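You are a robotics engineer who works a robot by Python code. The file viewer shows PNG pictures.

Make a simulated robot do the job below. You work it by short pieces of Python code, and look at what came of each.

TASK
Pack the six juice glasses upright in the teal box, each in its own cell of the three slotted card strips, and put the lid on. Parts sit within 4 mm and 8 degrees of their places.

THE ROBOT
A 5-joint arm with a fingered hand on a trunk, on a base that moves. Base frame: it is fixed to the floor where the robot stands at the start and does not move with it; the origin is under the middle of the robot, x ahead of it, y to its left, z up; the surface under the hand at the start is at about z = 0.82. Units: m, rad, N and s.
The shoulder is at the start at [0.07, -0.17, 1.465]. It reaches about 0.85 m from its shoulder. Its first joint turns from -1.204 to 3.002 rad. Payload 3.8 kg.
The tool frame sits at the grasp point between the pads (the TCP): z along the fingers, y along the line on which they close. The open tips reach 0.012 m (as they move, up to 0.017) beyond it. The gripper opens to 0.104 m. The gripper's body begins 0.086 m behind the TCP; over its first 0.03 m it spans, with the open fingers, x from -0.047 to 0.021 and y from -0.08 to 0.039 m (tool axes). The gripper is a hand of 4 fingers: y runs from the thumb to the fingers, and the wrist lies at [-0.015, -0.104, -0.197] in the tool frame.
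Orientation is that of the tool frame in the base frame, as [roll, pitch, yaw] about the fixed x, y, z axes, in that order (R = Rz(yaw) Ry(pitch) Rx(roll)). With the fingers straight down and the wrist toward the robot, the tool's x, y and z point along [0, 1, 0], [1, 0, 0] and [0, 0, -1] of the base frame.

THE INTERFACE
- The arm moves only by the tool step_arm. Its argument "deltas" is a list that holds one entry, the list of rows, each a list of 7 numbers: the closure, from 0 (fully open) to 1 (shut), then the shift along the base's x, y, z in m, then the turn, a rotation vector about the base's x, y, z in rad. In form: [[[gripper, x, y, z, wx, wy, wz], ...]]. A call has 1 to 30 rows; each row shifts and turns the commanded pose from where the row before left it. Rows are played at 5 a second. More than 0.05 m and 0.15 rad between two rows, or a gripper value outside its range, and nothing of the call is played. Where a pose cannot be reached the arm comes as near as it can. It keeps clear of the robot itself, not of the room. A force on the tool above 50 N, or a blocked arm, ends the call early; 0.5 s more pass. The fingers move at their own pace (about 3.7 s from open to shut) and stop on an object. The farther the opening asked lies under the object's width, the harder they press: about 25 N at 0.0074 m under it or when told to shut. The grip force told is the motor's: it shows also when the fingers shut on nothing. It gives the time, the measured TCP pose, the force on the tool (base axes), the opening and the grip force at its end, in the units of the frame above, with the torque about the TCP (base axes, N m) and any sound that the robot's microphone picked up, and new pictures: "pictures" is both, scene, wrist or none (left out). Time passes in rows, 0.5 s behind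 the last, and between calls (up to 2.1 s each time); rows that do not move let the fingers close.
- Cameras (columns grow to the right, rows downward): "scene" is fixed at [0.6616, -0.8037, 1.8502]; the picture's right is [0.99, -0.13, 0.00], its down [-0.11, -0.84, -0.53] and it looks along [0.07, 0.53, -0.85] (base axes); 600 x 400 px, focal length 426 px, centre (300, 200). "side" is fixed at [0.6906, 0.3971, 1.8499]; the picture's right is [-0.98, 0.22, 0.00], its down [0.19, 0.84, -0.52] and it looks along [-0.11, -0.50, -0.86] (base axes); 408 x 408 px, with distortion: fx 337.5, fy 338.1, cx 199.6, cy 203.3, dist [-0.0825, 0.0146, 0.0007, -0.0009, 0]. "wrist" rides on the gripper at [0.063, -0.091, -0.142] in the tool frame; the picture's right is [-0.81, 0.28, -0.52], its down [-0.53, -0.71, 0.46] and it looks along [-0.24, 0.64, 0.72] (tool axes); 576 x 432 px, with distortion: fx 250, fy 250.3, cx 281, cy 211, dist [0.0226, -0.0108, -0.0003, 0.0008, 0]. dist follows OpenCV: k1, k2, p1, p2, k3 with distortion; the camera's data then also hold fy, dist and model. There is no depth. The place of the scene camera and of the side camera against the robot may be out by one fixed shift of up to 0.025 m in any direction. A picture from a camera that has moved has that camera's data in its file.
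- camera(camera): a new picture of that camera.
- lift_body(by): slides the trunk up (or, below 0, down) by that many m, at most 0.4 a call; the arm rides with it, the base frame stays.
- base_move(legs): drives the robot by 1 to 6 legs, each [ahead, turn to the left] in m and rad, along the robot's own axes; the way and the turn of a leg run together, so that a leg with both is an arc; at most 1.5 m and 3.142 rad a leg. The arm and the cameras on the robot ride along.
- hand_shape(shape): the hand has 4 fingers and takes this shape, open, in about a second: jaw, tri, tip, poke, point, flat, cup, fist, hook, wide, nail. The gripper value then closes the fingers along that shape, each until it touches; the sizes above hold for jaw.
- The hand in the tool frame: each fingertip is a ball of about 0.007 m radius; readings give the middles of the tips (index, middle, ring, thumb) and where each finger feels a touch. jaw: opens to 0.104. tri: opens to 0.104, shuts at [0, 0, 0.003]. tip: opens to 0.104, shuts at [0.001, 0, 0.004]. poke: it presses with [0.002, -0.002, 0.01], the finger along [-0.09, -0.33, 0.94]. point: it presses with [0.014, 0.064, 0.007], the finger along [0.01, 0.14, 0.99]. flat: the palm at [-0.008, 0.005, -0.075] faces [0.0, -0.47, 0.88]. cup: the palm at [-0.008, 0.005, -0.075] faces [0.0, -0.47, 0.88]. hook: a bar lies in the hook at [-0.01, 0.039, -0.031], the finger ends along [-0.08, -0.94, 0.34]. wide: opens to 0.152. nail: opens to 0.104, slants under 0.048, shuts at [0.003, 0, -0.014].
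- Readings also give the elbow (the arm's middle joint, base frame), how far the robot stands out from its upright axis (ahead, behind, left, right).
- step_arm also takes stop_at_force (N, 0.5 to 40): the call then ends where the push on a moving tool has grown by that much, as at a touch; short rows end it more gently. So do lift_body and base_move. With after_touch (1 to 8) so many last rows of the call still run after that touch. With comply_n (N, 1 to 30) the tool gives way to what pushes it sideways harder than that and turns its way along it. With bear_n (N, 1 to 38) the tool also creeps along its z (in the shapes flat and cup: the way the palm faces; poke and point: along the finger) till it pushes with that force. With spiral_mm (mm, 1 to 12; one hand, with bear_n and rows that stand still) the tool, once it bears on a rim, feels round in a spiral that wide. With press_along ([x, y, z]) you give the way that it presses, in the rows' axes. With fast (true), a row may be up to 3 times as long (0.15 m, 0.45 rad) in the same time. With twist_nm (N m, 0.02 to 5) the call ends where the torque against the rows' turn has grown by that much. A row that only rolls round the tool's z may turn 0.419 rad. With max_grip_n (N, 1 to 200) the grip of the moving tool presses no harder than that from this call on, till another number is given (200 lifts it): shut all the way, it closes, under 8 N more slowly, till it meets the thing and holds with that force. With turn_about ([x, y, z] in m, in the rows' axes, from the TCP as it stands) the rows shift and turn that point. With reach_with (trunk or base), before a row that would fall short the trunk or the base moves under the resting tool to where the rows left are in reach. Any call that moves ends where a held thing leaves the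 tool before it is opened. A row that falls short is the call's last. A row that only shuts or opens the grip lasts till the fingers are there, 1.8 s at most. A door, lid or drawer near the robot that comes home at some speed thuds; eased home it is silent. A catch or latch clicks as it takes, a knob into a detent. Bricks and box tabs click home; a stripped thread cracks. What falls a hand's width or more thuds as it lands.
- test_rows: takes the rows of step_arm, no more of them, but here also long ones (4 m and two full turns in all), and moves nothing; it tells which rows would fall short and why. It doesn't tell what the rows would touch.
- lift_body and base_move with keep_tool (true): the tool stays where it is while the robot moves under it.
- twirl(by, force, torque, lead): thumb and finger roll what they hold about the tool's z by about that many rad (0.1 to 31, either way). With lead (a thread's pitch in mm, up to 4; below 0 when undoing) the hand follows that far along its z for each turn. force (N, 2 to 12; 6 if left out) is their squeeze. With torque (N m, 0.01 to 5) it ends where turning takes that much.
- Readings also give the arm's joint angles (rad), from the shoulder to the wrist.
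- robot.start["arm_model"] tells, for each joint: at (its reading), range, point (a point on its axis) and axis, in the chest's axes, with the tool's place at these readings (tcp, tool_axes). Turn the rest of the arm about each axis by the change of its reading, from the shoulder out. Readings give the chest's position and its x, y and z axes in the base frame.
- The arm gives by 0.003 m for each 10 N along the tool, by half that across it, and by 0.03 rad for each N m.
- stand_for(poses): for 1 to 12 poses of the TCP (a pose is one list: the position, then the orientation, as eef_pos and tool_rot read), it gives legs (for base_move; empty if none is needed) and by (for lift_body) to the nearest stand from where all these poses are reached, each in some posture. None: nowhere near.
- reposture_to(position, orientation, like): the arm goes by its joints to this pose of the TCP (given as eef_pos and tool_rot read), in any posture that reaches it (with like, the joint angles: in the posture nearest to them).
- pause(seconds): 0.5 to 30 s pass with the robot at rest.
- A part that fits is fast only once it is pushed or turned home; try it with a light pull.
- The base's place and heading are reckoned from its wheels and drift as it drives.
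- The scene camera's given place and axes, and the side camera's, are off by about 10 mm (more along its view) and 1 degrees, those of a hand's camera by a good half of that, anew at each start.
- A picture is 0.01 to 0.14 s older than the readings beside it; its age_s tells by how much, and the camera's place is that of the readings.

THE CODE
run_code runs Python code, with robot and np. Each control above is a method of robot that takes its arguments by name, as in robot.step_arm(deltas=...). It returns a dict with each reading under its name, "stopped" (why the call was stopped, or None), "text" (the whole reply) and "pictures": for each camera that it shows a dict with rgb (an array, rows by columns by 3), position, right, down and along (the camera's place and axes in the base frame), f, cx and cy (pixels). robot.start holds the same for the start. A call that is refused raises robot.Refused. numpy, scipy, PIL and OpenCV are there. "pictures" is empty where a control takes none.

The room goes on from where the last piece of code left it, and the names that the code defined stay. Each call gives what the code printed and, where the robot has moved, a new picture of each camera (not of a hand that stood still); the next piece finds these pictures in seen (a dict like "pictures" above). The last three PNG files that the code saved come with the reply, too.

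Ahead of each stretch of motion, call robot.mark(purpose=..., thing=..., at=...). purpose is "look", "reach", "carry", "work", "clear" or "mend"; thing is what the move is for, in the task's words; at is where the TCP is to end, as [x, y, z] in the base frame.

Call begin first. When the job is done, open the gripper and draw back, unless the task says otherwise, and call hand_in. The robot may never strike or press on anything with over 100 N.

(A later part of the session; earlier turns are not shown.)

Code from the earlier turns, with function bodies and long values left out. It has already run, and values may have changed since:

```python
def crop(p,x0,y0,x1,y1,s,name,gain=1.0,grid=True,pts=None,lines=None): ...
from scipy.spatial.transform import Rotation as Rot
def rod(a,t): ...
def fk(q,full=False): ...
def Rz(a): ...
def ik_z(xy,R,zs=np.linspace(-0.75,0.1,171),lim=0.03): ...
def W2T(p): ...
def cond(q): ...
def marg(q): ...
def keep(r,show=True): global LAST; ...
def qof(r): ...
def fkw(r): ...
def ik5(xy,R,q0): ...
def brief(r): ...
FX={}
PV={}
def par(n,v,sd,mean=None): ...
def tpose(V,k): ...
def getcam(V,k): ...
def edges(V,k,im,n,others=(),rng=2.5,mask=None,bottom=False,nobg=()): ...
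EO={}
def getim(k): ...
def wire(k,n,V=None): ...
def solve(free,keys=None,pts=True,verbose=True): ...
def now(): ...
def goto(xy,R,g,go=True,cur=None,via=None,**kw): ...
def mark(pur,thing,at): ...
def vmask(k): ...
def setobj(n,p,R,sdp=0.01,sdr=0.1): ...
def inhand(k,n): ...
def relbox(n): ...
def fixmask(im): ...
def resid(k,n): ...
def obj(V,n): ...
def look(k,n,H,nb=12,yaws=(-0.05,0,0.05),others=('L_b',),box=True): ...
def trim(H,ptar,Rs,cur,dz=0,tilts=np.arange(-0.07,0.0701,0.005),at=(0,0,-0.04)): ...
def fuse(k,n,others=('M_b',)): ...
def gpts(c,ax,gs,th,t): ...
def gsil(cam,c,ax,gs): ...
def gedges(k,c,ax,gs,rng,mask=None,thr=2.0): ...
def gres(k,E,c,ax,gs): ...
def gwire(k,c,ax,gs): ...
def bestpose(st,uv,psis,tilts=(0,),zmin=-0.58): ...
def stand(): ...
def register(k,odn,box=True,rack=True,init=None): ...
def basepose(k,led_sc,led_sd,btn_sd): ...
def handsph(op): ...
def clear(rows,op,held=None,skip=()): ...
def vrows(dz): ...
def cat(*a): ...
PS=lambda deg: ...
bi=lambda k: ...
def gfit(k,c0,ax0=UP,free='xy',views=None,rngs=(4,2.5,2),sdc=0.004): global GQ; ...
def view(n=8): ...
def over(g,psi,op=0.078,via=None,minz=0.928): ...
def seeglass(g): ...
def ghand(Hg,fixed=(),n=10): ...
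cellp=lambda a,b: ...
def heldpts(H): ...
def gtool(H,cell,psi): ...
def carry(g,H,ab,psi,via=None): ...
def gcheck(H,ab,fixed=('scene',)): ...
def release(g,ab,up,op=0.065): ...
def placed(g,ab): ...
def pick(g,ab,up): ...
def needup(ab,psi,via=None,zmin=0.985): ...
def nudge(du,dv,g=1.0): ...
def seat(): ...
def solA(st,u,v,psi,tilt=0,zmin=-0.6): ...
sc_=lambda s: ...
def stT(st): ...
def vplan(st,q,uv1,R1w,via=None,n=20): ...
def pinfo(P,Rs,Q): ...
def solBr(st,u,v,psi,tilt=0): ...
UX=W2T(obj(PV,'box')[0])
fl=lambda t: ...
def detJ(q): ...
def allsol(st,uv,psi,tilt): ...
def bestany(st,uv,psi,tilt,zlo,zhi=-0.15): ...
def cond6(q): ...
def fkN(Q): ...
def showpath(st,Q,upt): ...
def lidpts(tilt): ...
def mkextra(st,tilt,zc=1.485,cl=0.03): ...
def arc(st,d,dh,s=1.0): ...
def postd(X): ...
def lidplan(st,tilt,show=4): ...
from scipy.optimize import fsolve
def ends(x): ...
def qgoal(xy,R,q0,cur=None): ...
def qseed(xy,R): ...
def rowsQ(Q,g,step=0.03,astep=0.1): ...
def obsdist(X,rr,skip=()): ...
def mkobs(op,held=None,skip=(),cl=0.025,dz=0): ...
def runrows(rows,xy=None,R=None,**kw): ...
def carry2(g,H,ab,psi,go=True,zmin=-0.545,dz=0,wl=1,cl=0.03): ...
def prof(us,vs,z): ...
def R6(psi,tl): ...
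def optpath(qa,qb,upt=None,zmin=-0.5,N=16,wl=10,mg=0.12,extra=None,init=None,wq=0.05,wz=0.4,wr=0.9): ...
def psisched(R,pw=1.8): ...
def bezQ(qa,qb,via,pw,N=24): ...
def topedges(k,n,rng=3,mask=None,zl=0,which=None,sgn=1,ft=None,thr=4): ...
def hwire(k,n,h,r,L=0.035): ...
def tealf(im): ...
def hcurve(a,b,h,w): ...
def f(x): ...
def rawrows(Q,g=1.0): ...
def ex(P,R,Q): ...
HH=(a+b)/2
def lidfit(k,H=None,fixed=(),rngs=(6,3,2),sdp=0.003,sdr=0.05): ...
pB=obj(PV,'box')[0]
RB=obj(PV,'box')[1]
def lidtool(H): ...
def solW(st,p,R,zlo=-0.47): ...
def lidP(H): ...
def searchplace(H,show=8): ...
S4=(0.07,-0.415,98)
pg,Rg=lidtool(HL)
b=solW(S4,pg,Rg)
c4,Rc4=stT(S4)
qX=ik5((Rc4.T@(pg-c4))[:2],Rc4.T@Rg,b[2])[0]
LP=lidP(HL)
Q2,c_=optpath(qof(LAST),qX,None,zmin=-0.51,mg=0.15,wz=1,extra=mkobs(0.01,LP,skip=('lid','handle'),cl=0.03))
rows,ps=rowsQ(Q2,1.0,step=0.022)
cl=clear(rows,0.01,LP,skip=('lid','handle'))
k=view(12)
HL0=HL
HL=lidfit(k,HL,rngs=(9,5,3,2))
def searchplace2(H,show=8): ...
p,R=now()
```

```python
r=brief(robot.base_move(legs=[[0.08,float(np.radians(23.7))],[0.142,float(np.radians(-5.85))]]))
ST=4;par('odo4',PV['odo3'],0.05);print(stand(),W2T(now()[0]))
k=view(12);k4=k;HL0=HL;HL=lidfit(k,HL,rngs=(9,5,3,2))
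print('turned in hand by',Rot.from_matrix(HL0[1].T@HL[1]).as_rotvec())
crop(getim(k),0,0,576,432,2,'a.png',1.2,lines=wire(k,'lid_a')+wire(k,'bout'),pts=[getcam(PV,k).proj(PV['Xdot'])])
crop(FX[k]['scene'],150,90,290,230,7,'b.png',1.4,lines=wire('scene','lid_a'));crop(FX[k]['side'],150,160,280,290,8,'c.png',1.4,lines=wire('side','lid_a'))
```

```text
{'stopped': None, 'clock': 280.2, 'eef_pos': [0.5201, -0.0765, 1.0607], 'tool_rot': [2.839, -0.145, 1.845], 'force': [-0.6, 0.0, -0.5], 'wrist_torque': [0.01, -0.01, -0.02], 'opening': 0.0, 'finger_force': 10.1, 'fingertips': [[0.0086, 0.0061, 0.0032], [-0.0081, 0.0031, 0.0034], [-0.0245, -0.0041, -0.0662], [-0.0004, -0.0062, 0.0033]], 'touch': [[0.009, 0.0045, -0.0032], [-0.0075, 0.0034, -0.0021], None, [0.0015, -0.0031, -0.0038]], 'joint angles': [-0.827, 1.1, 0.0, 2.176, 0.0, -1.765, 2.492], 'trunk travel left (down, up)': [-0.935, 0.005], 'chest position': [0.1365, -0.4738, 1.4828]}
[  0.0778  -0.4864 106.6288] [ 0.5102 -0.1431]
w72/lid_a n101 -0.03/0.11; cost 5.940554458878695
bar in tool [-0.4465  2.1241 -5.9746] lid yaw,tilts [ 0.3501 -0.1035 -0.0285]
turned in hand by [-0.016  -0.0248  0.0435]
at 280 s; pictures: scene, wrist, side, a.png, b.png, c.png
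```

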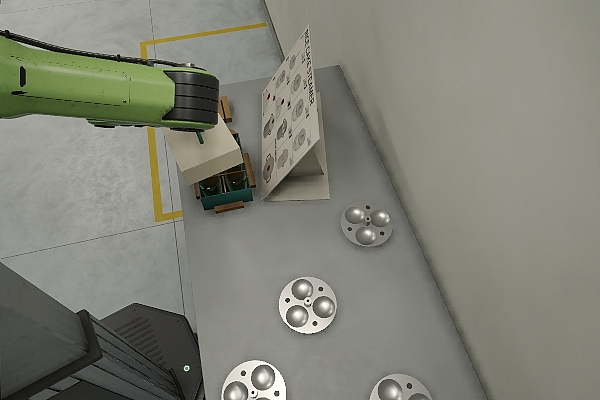

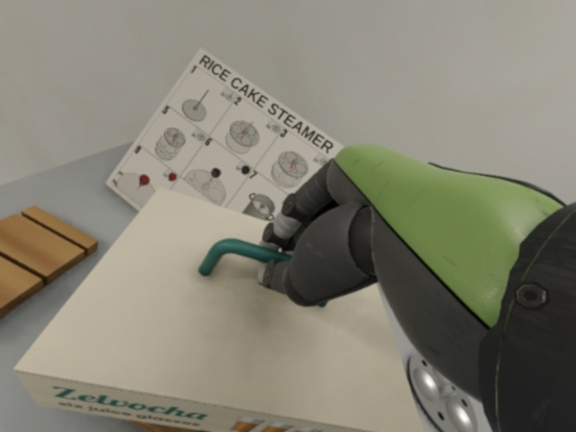

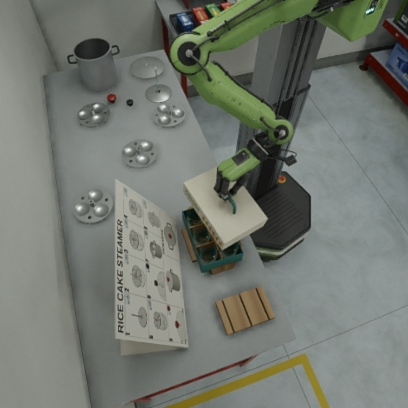

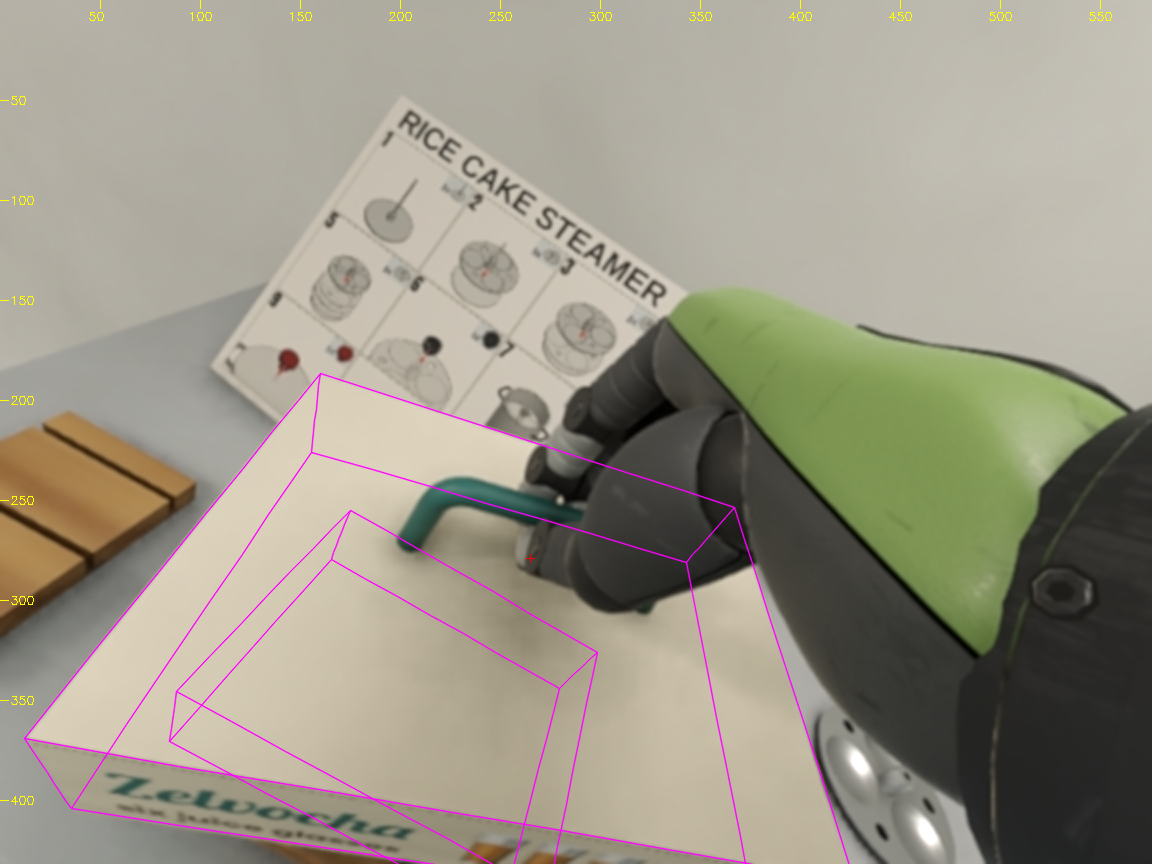

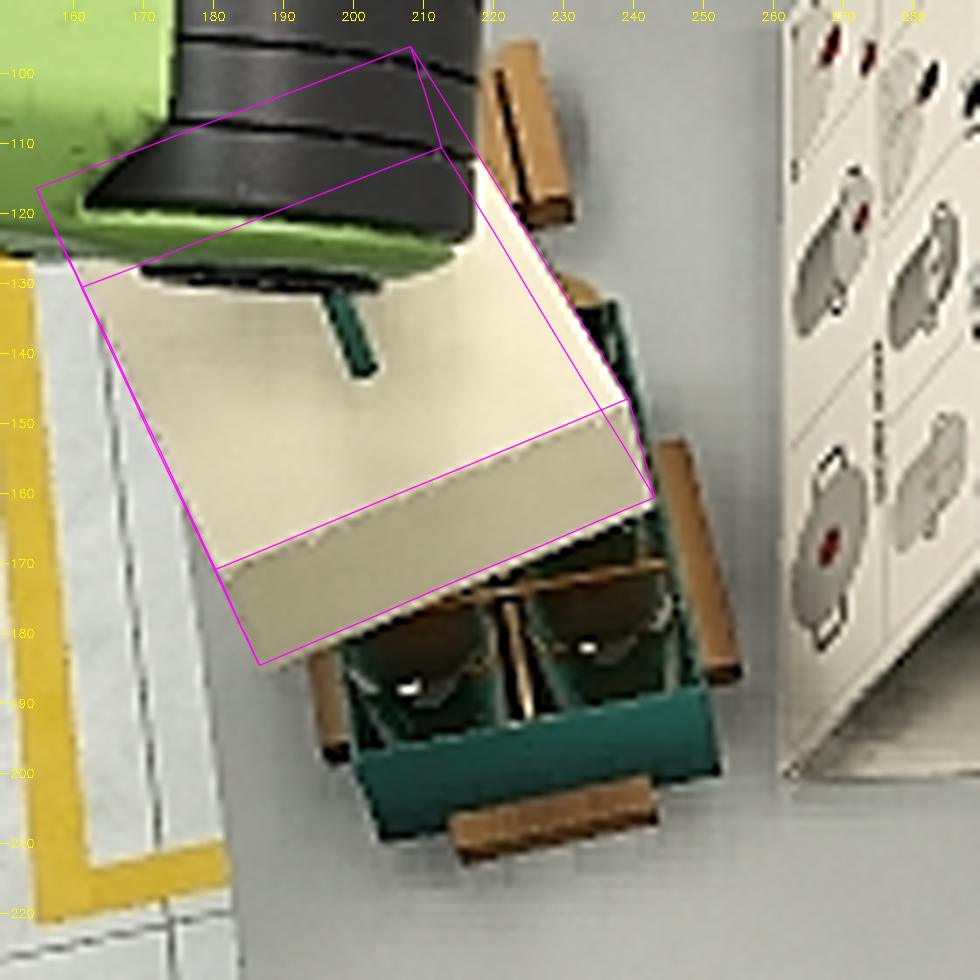

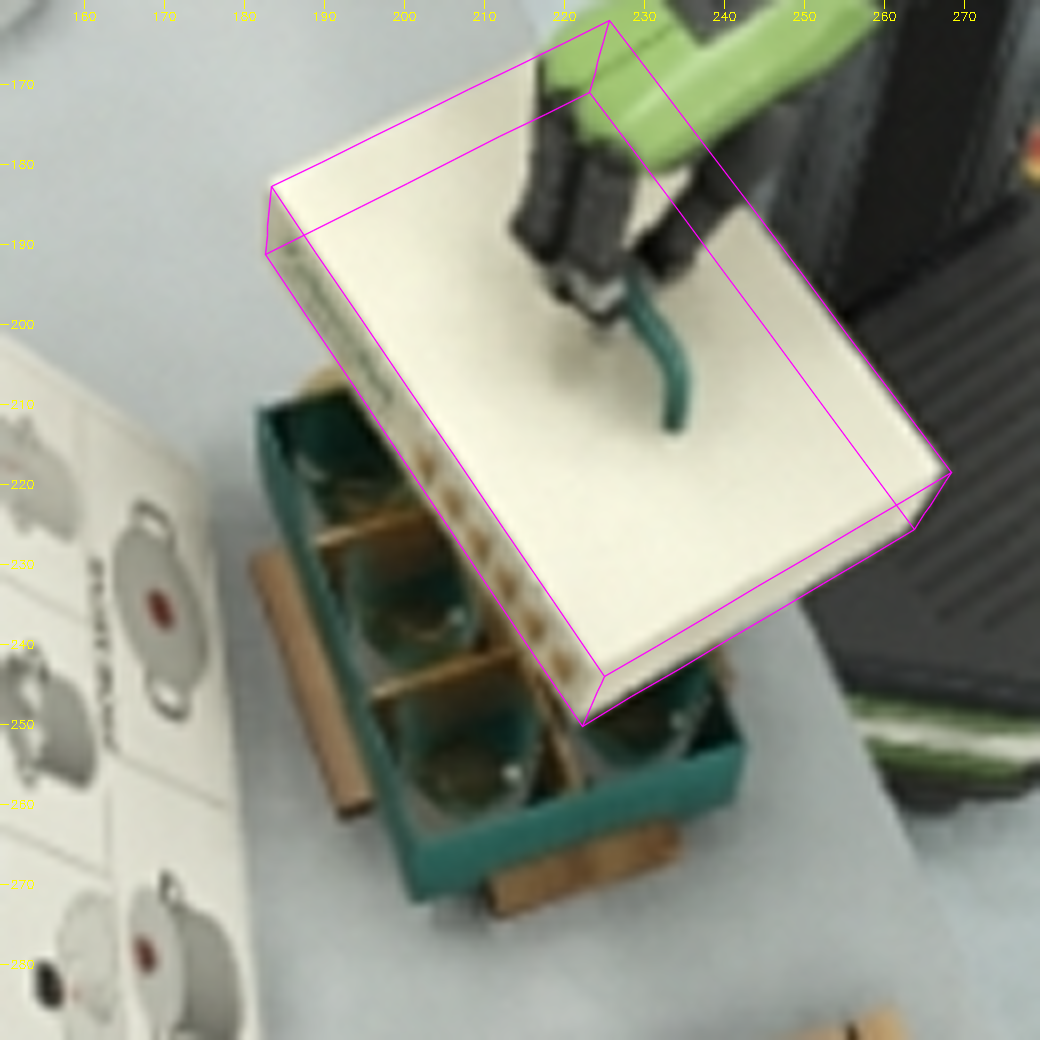

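```python
K4=[]
def lidjoint(k,H,rngs=(5,3,2)):
    n='lid_'+k;p,R=tpose(PV,k);setobj(n,p+R@H[0],R@H[1],0.01,0.1);m=vmask(k);K4.append(k)
    for rng in rngs:
        EO[k,n]=topedges(k,n,rng,m);EO[k,'rack']=edges(PV,k,getim(k),'rack',(n,),rng,m,nobg=(n,))
        for f in('scene','side'):
            q=f+':'+k;EO[q,n]=topedges(q,n,min(rng,2.0),fixmask(getim(q)))
        keys=[kk for kk in EO if kk[0].split(':')[-1] in K4 and kk[1]!='lid_a']
        sd=solve(['odo4']+['e'+x for x in K4]+['lid_'+x for x in K4],keys,False,rng==rngs[-1])
    o=obj(PV,n);print('odo4',PV['odo4'],sd['odo4'],'e',PV['e'+k]*1000,'sd',sd[n]*1000)
    print('lid top',(o[0]-pB)@RB*1000,'bottom',(o[0]-0.05*o[1][:,2]-pB)@RB*1000,'rot',Rot.from_matrix(RB.T@o[1]).as_rotvec())
    crop(getim(k),0,100,420,432,3,'a.png',1.2,lines=wire(k,n)+wire(k,'rack'))
    crop(FX[k]['scene'],165,95,285,225,8,'b.png',1.3,lines=wire('scene',n));crop(FX[k]['side'],160,170,275,290,8,'c.png',1.3,lines=wire('side',n))
    return inhand(k,n)
HL=lidjoint(k4,HL)
pg,Rg=lidtool(HL);rows,ps=goto(pg,Rg,1.0,go=False);clear(rows,0.01,lidP(HL),skip=('lid','handle'))
```

```text
w72/lid_w72 n100 -0.02/0.11; w72/rack n28 0.01/0.05; scene:w72/lid_w72 n40 0.13/0.15; side:w72/lid_w72 n52 -0.02/0.14; cost 18.265445329408145
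odo4 [ 0.0062 -0.0084 -0.0198] [0.0006 0.0006 0.0018] e [ 0.0002 -0.0002  0.5735  0.9563  0.1145 -0.0019] sd [0.2355 0.2334 0.3503 1.6941 3.685  2.8901]
lid top [-36.607   -7.3009 154.5954] bottom [-34.238  -11.7279 104.8481] rot [-0.0938 -0.0369  0.233 ]
n 4 z [1.053 1.039 1.023 1.014] q [-0.6842  0.9509  1.9228 -1.6728  2.5448] marg 0.257 cond 0.285
{'box': 0.056, 'g1': 0.026, 'g2': 0.026, 'g3': 0.027, 'g4': 0.026, 'g5': 0.027, 'g6': 0.026}
at 280 s; pictures: scene, wrist, side, a.png, b.png, c.png
```

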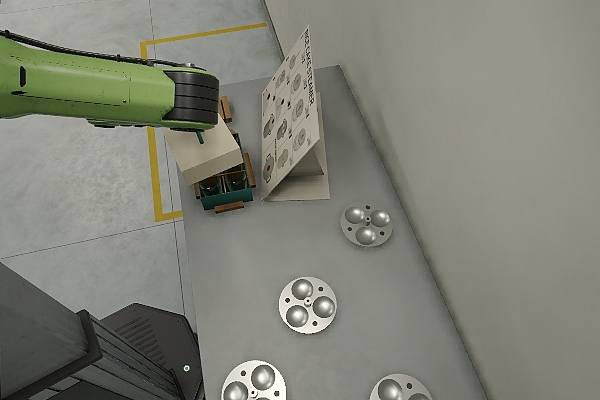

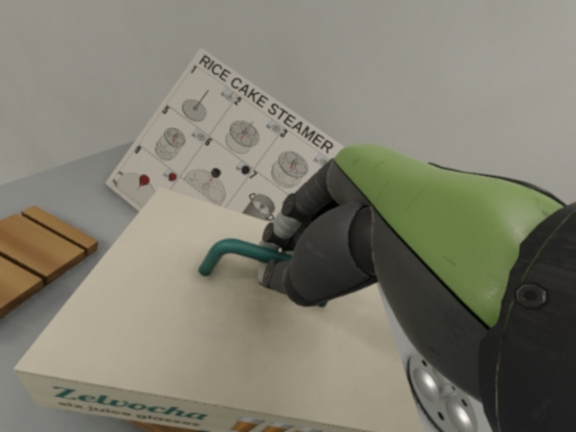

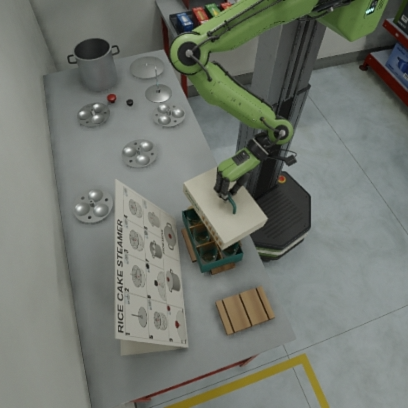

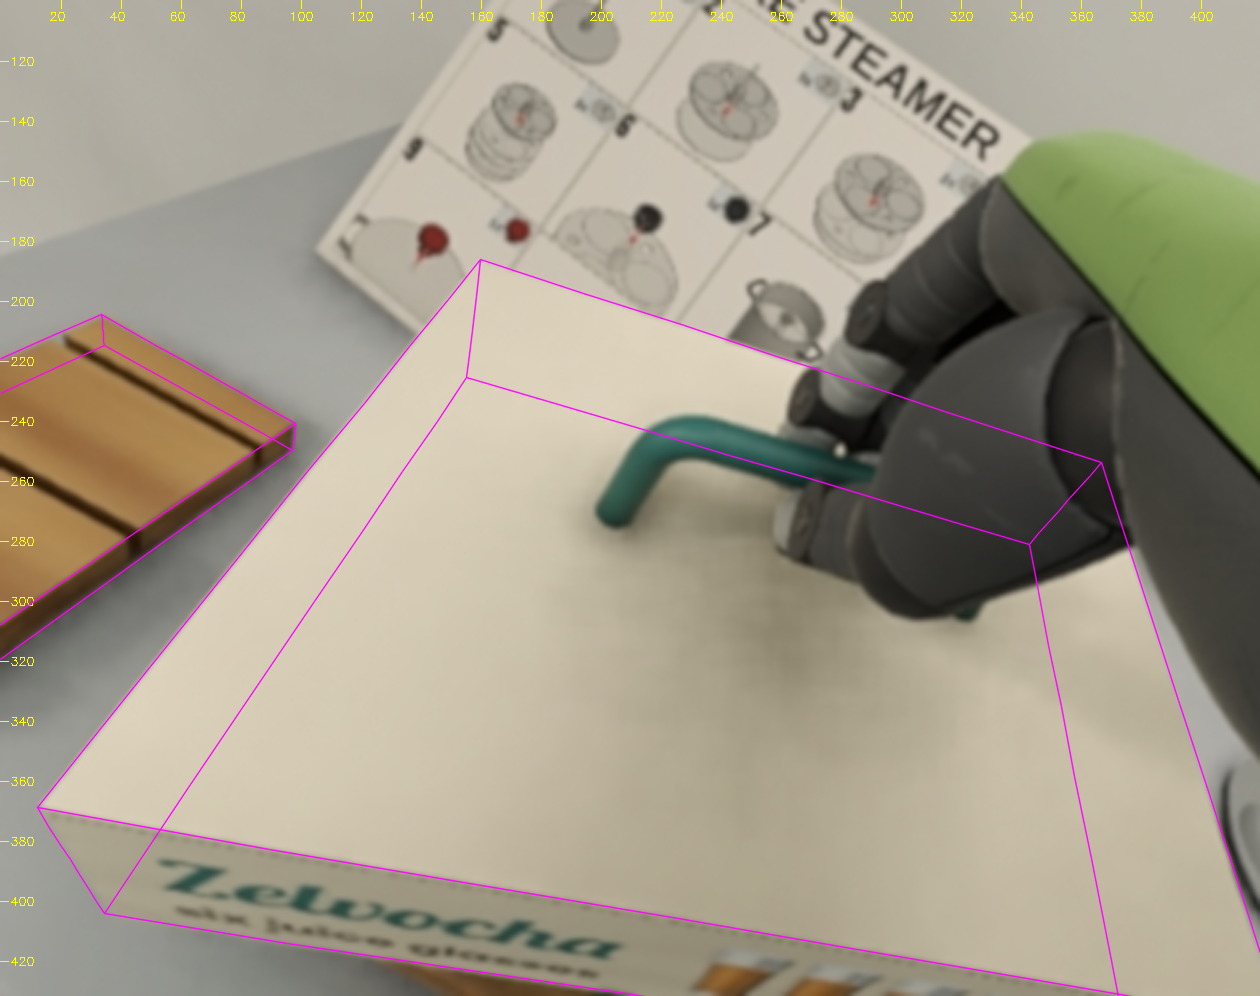

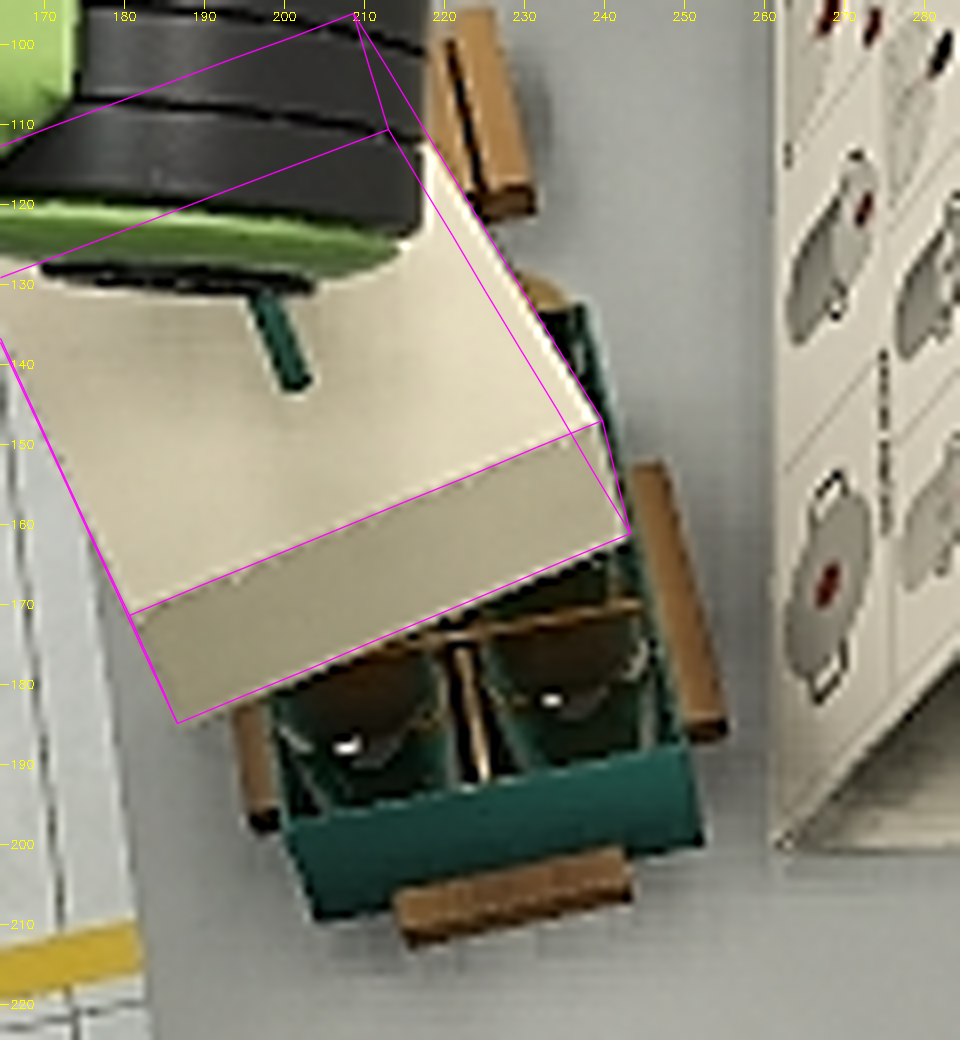

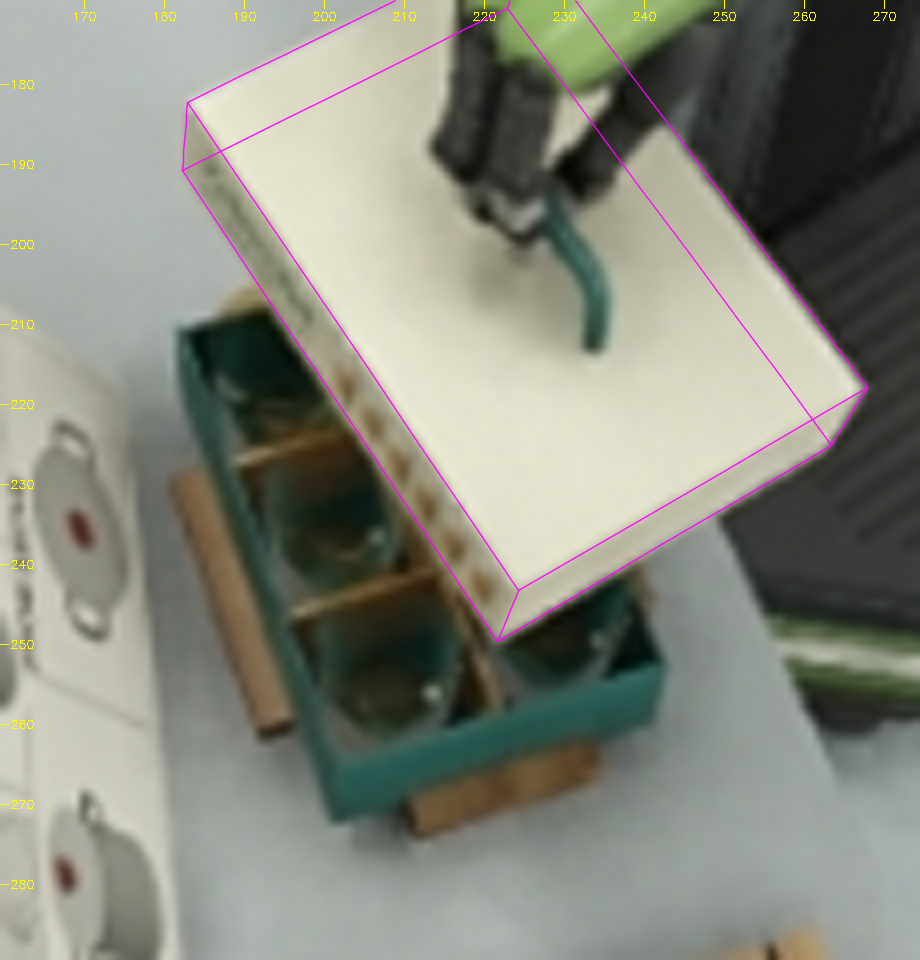

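```python
goto(pg,Rg,1.0,n=7)
k=view(12);HL0=HL;HL=lidfit(k,HL,rngs=(9,5,3));HL=lidjoint(k,HL,(3,2))
print('turned in hand by',Rot.from_matrix(HL0[1].T@HL[1]).as_rotvec())
```

```text
n 7 z [1.058 1.051 1.043 1.034 1.025 1.018 1.014] q [-0.6842  0.9509  1.9228 -1.6728  2.5448] marg 0.249 cond 0.278
{'stopped': None, 'clock': 281.9, 'eef_pos': [0.5574, -0.0667, 1.0131], 'tool_rot': [2.876, -0.247, 1.605], 'force': [-0.4, -0.7, -1.2], 'wrist_torque': [0.02, -0.05, 0.03], 'opening': 0.0, 'finger_force': 10.1, 'fingertips': [[0.0086, 0.0061, 0.0032], [-0.009, 0.0026, 0.0036], [-0.0245, -0.0041, -0.0662], [-0.0004, -0.0062, 0.0033]], 'touch': [[0.009, 0.0037, -0.0029], [-0.0075, 0.0032, -0.0021], None, [0.0008, -0.0036, -0.0039]], 'joint angles': [-0.689, 0.953, 0.0, 1.927, 0.0, -1.67, 2.552], "joints allow a turn about the tool's z of": [0.0, 0.0], 'trunk travel left (down, up)': [-0.935, 0.005], 'chest position': [0.1363, -0.4749, 1.4834]}
err [-0.5869 -0.6959] [0.0059 0.0024 0.001 ] z 1.0139185795424575
w73/lid_a n92 0.01/0.10; cost 12.192508946938801
bar in tool [ 0.2719  2.0085 -5.5451] lid yaw,tilts [ 0.1191 -0.0229 -0.0129]
w72/lid_w72 n100 -0.02/0.10; w72/rack n28 -0.00/0.06; scene:w72/lid_w72 n40 0.15/0.17; side:w72/lid_w72 n52 0.01/0.15; w73/lid_w73 n89 0.02/0.10; w73/rack n13 0.01/0.06; scene:w73/lid_w73 n54 0.15/0.17; side:w73/lid_w73 n52 -0.02/0.16; cost 36.95899045784722
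odo4 [ 0.0065 -0.0086 -0.0208] [0.0004 0.0004 0.0013] e [ 0.1843 -0.0504  0.8219 -0.1096 -0.1544 -0.2354] sd [0.2085 0.2131 0.2756 1.4787 2.8265 2.9004]
lid top [  0.0404  -1.0494 107.1974] bottom [ 0.4179 -1.61   57.2019] rot [-0.0112 -0.0075  0.0075]
turned in hand by [-0.0173 -0.0091  0.0078]
at 282 s; pictures: scene, wrist, side, a.png, b.png, c.png
```

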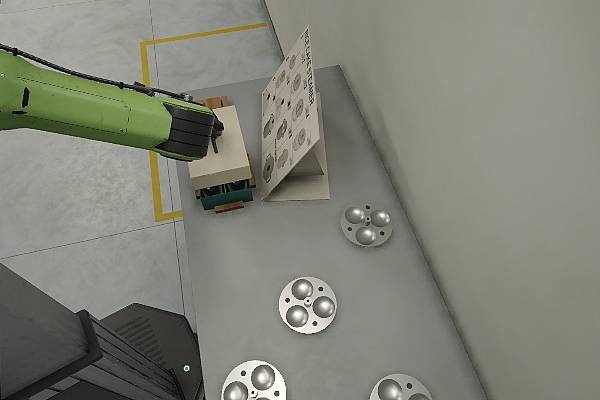

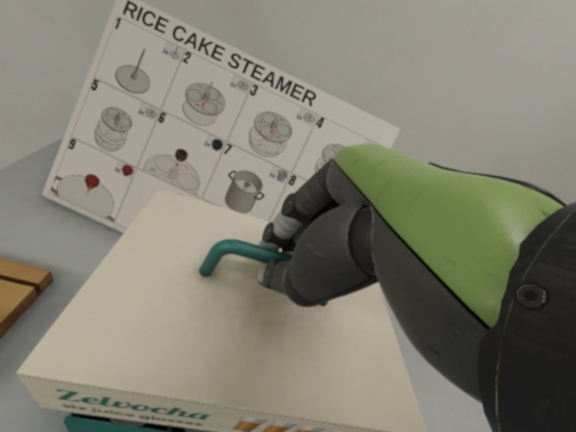

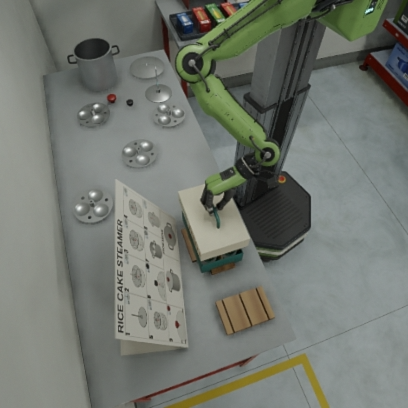

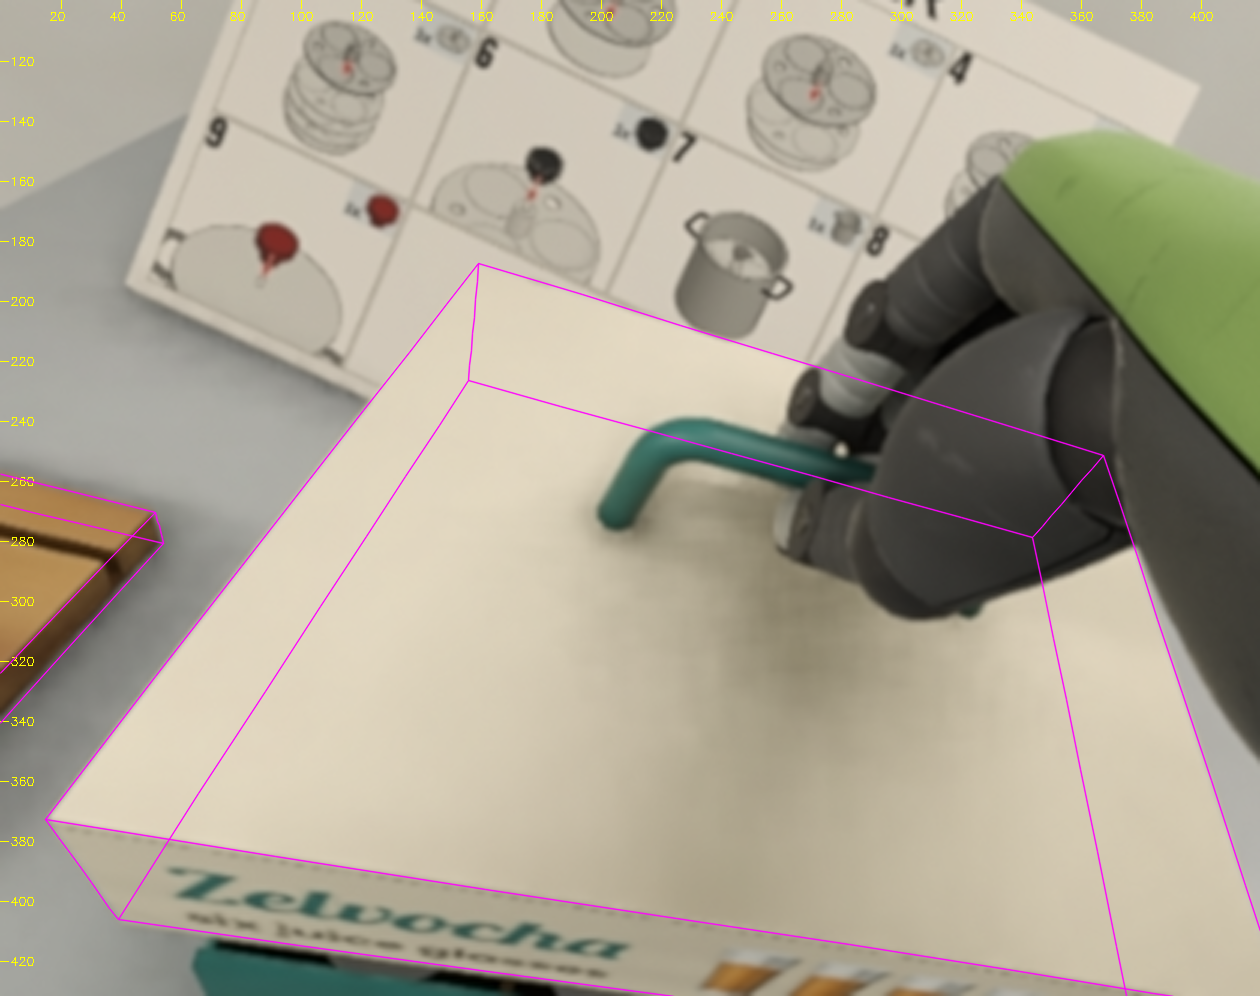

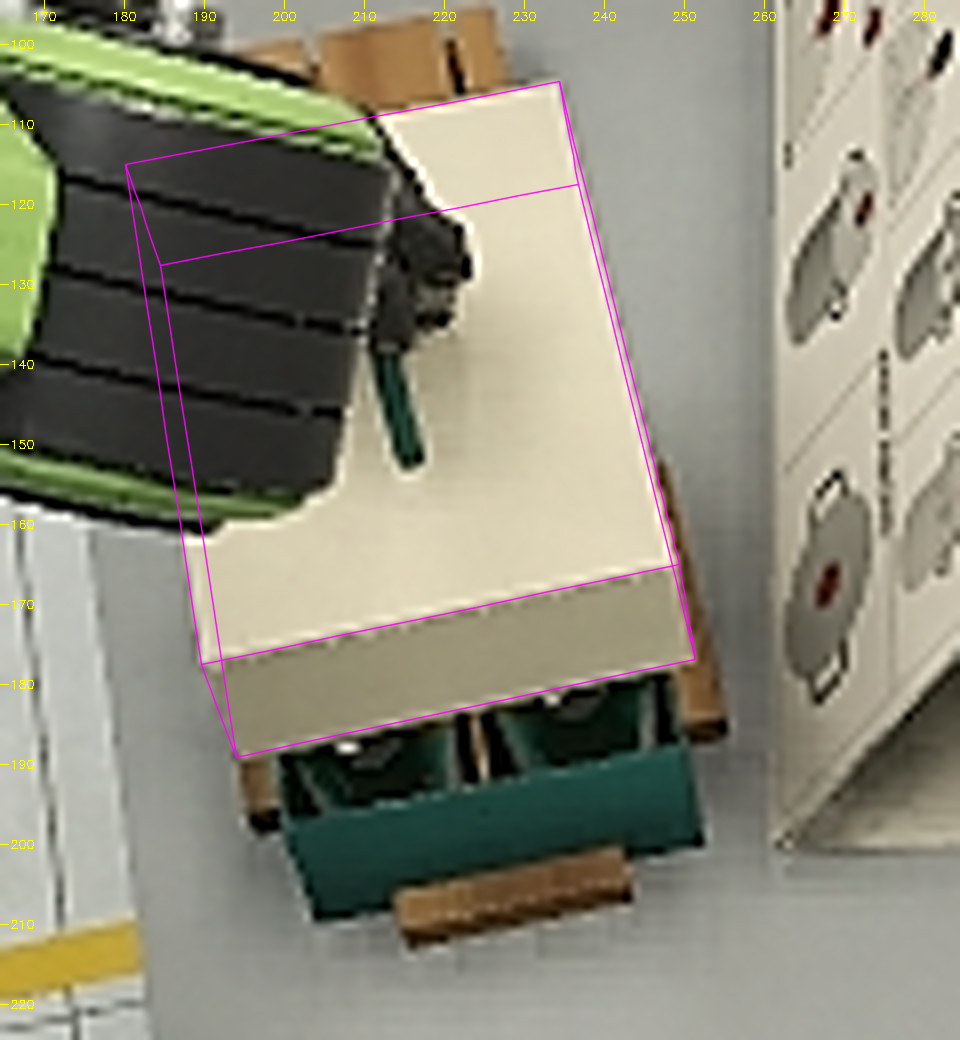

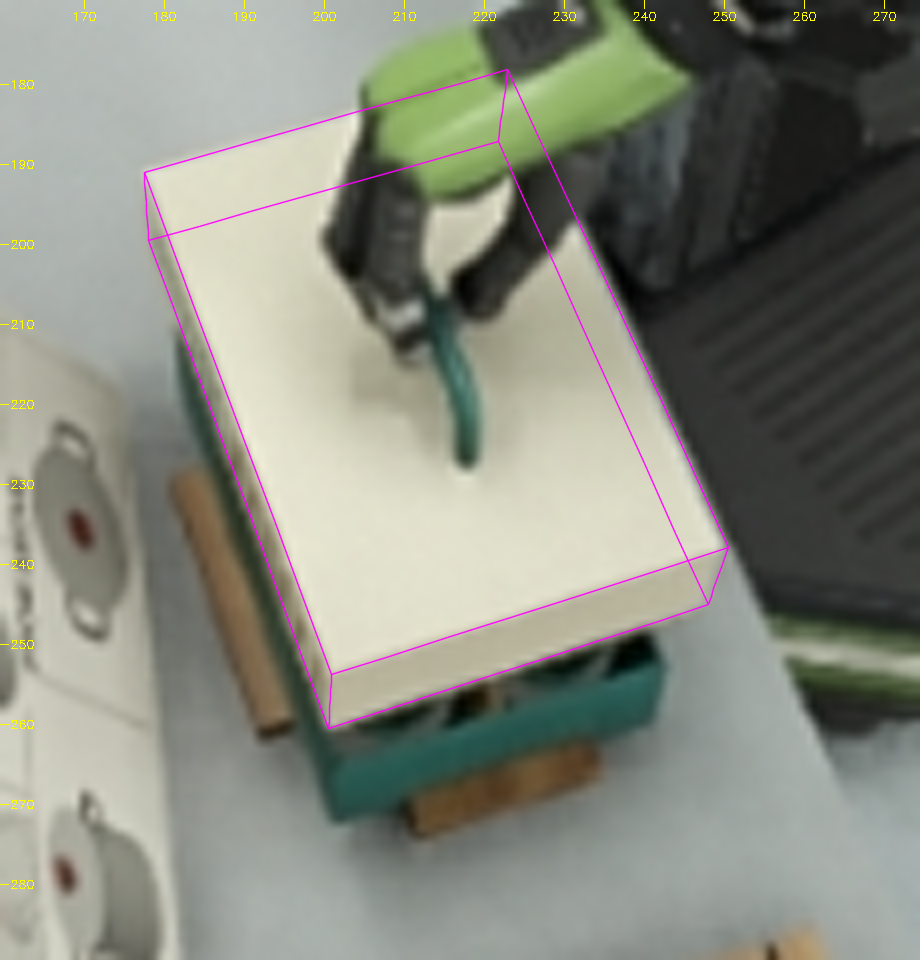

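```python
mark('carry','lid',np.r_[now()[0][:2],0.94])
brief(robot.lift_body(by=-0.049))
k=view(12);HL0=HL;HL=lidfit(k,HL,rngs=(9,5,3));HL=lidjoint(k,HL,(3,2))
print('turned in hand by',Rot.from_matrix(HL0[1].T@HL[1]).as_rotvec())
```

```text
{'stopped': None, 'clock': 283.1, 'eef_pos': [0.5573, -0.0685, 0.967], 'tool_rot': [2.871, -0.246, 1.607], 'force': [-0.4, 0.6, -1.0], 'wrist_torque': [0.0, 0.01, -0.01], 'opening': 0.0, 'finger_force': 9.8, 'fingertips': [[0.0091, 0.0046, 0.0042], [-0.009, 0.0026, 0.0036], [-0.0245, -0.0041, -0.0662], [-0.0004, -0.0062, 0.0033]], 'touch': [[0.0094, 0.0045, -0.0036], [-0.0075, 0.0031, -0.0017], None, [0.0006, -0.0026, -0.0041]], 'joint angles': [-0.691, 0.956, 0.0, 1.93, 0.0, -1.676, 2.553], 'trunk travel left (down, up)': [-0.886, 0.054], 'chest position': [0.1366, -0.4748, 1.4335]}
w74/lid_a n106 0.01/0.13; cost 7.771398808128422
bar in tool [ 0.0811  2.1949 -5.8935] lid yaw,tilts [ 0.1317 -0.0363 -0.0106]
w72/lid_w72 n100 -0.02/0.11; w72/rack n28 -0.00/0.06; scene:w72/lid_w72 n40 0.14/0.16; side:w72/lid_w72 n52 -0.02/0.14; w73/lid_w73 n89 0.02/0.11; w73/rack n13 0.03/0.05; scene:w73/lid_w73 n54 0.15/0.16; side:w73/lid_w73 n52 -0.03/0.16; w74/lid_w74 n107 0.01/0.11; w74/rack n13 -0.00/0.06; scene:w74/lid_w74 n52 0.15/0.23; side:w74/lid_w74 n61 0.13/0.15; cost 55.70411435751927
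odo4 [ 0.0064 -0.0083 -0.0205] [0.0003 0.0004 0.001 ] e [-0.1859  0.2965  0.2561  0.0789 -0.1069  0.1597] sd [0.1996 0.2085 0.2662 1.3418 2.5773 2.476 ]
lid top [ 0.0772 -1.6633 59.5476] bottom [ 0.5253 -3.2516  9.5749] rot [-0.0319 -0.0086  0.0201]
turned in hand by [-0.0193  0.0037  0.012 ]
at 283 s; pictures: scene, wrist, side, a.png, b.png, c.png
```

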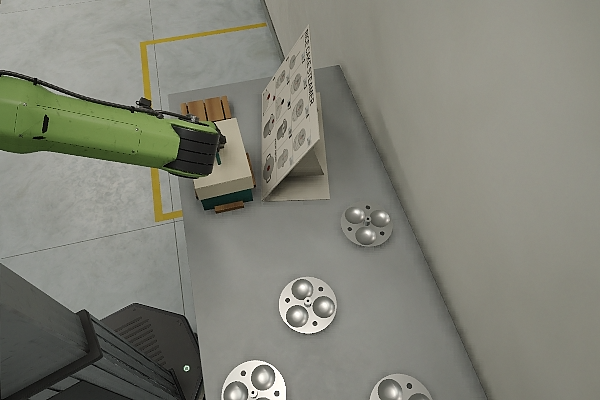

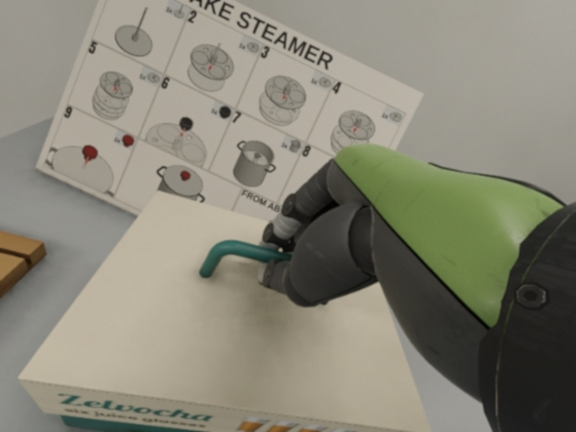

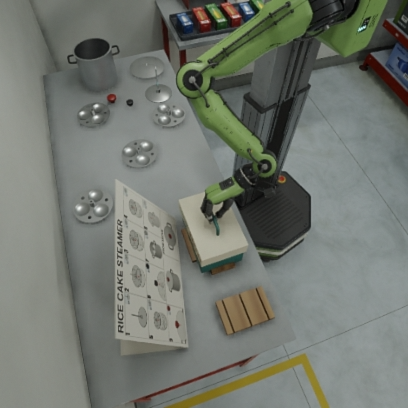

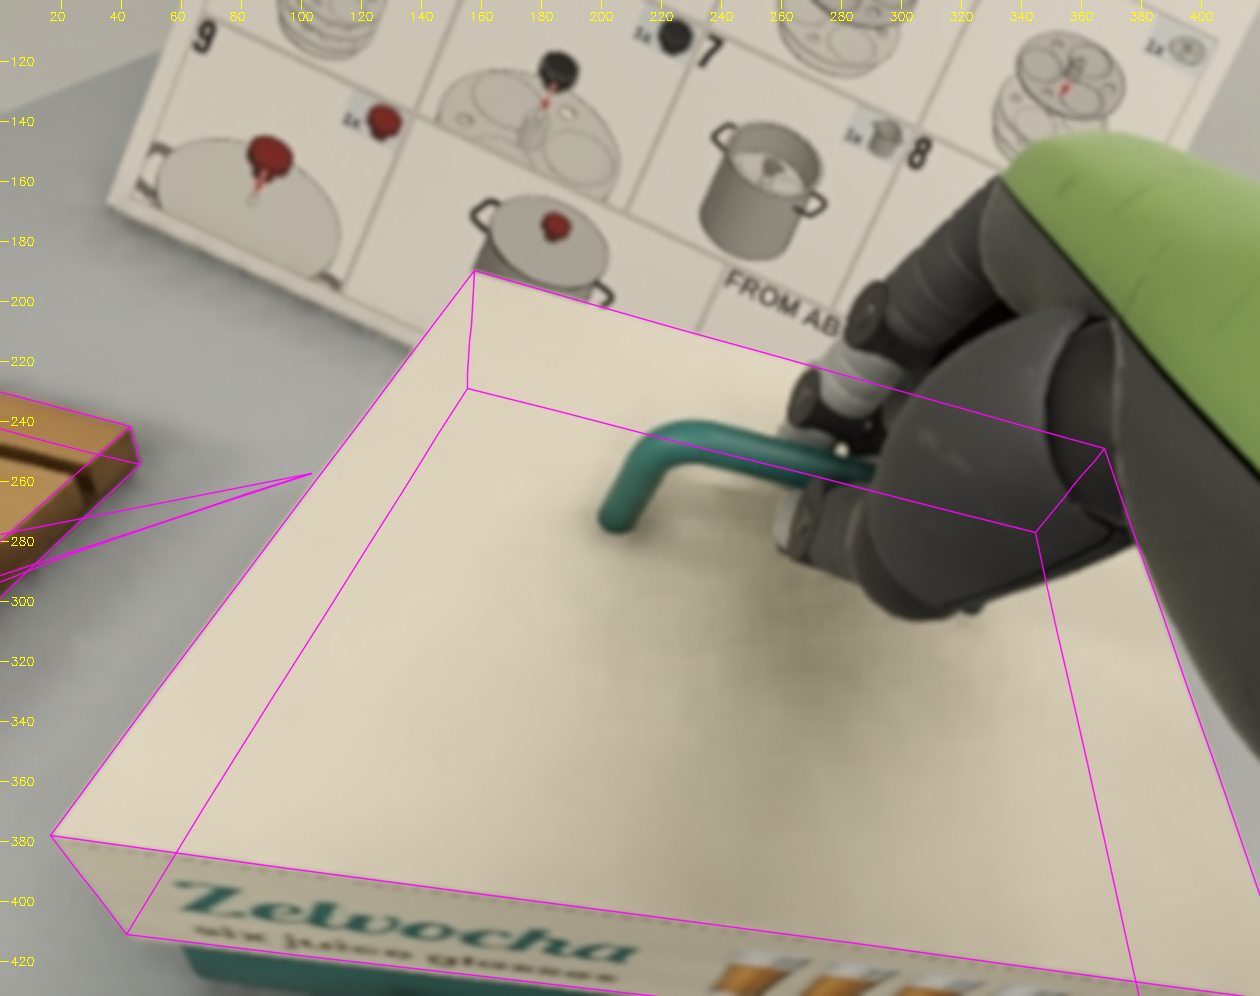

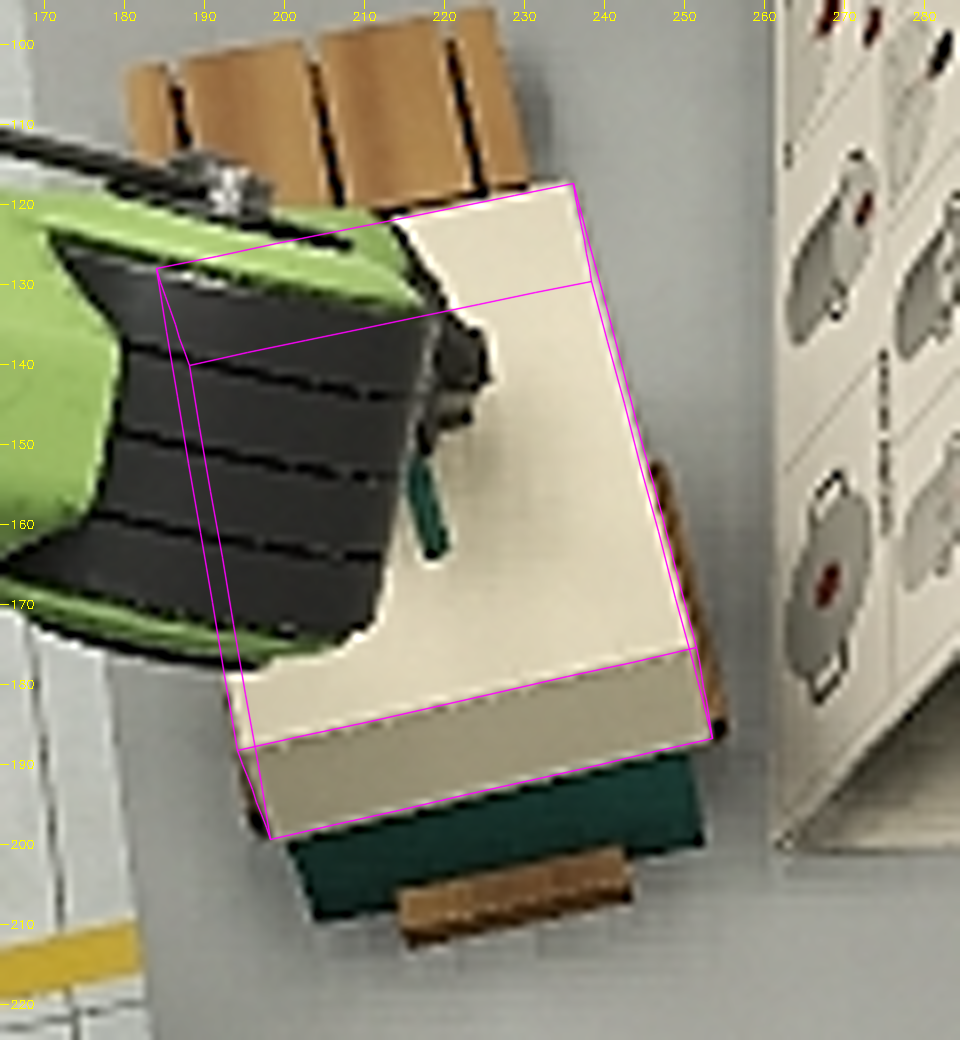

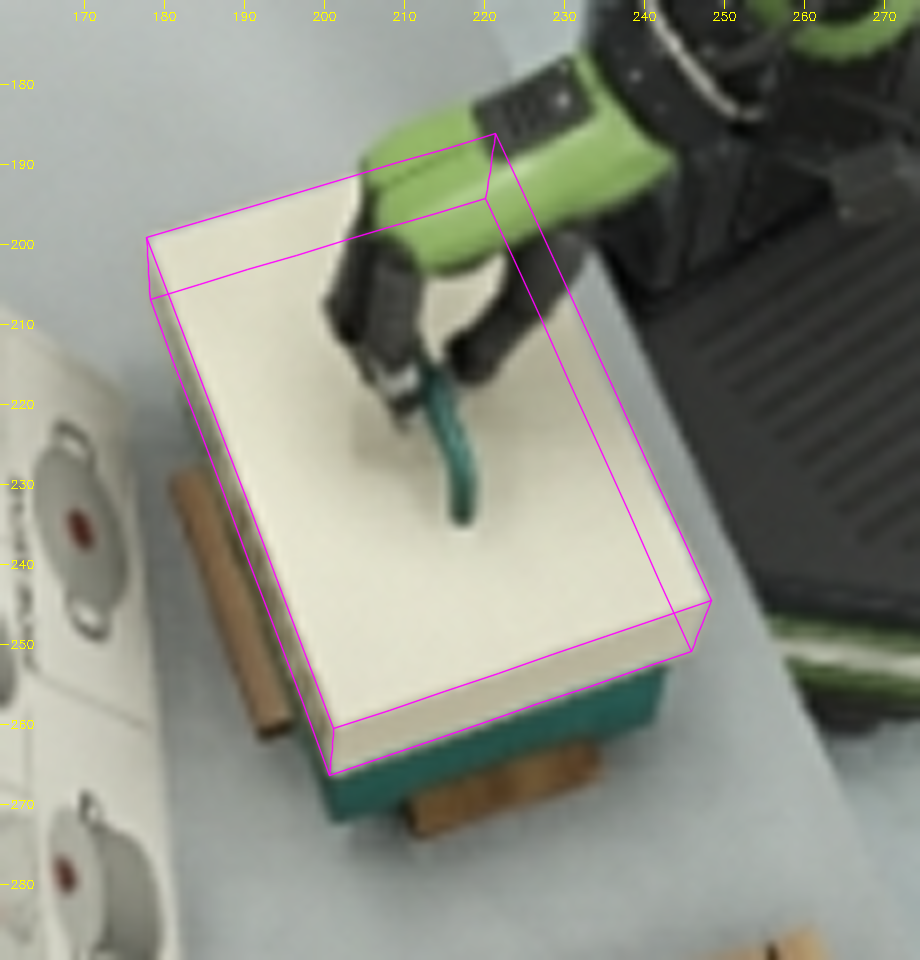

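```python
def creep(H,w):
    D=Rot.from_rotvec(w).as_matrix();b=H[0]+H[1]@[0,0,HH];R=H[1]@D;return b-R@[0,0,HH],R
HP=creep(HL,[-0.012,0,0.008]);pg,Rg=lidtool(HP);rows,ps=goto(pg,Rg,1.0,go=False,n=3)
print(rows,'dz',ps[-1,2]-fkw(LAST)[0][2])
```

```text
n 3 z [0.966 0.966 0.966] q [-0.6943  0.9555  1.93   -1.6682  2.6079] marg 0.333 cond 0.308
[[[1.0, -3.147984683633124e-05, 0.00035370190382353483, -5.949003466655701e-05, 0.011943596461344571, 0.004027053240916729, -0.007855127124376237], [1.0, -4.887237437546386e-05, 0.0005491675278136206, -5.401312938147617e-05, 0.018544005032087685, 0.006252530031949652, -0.012196118429952645], [1.0, -3.147370709179049e-05, 0.00035370111156772955, -1.0043008942285372e-05, 0.01194359646134459, 0.004027053240916737, -0.007855127124376266]]] dz -0.00012354617299026316
at 283 s; pictures: scene, wrist, side
```

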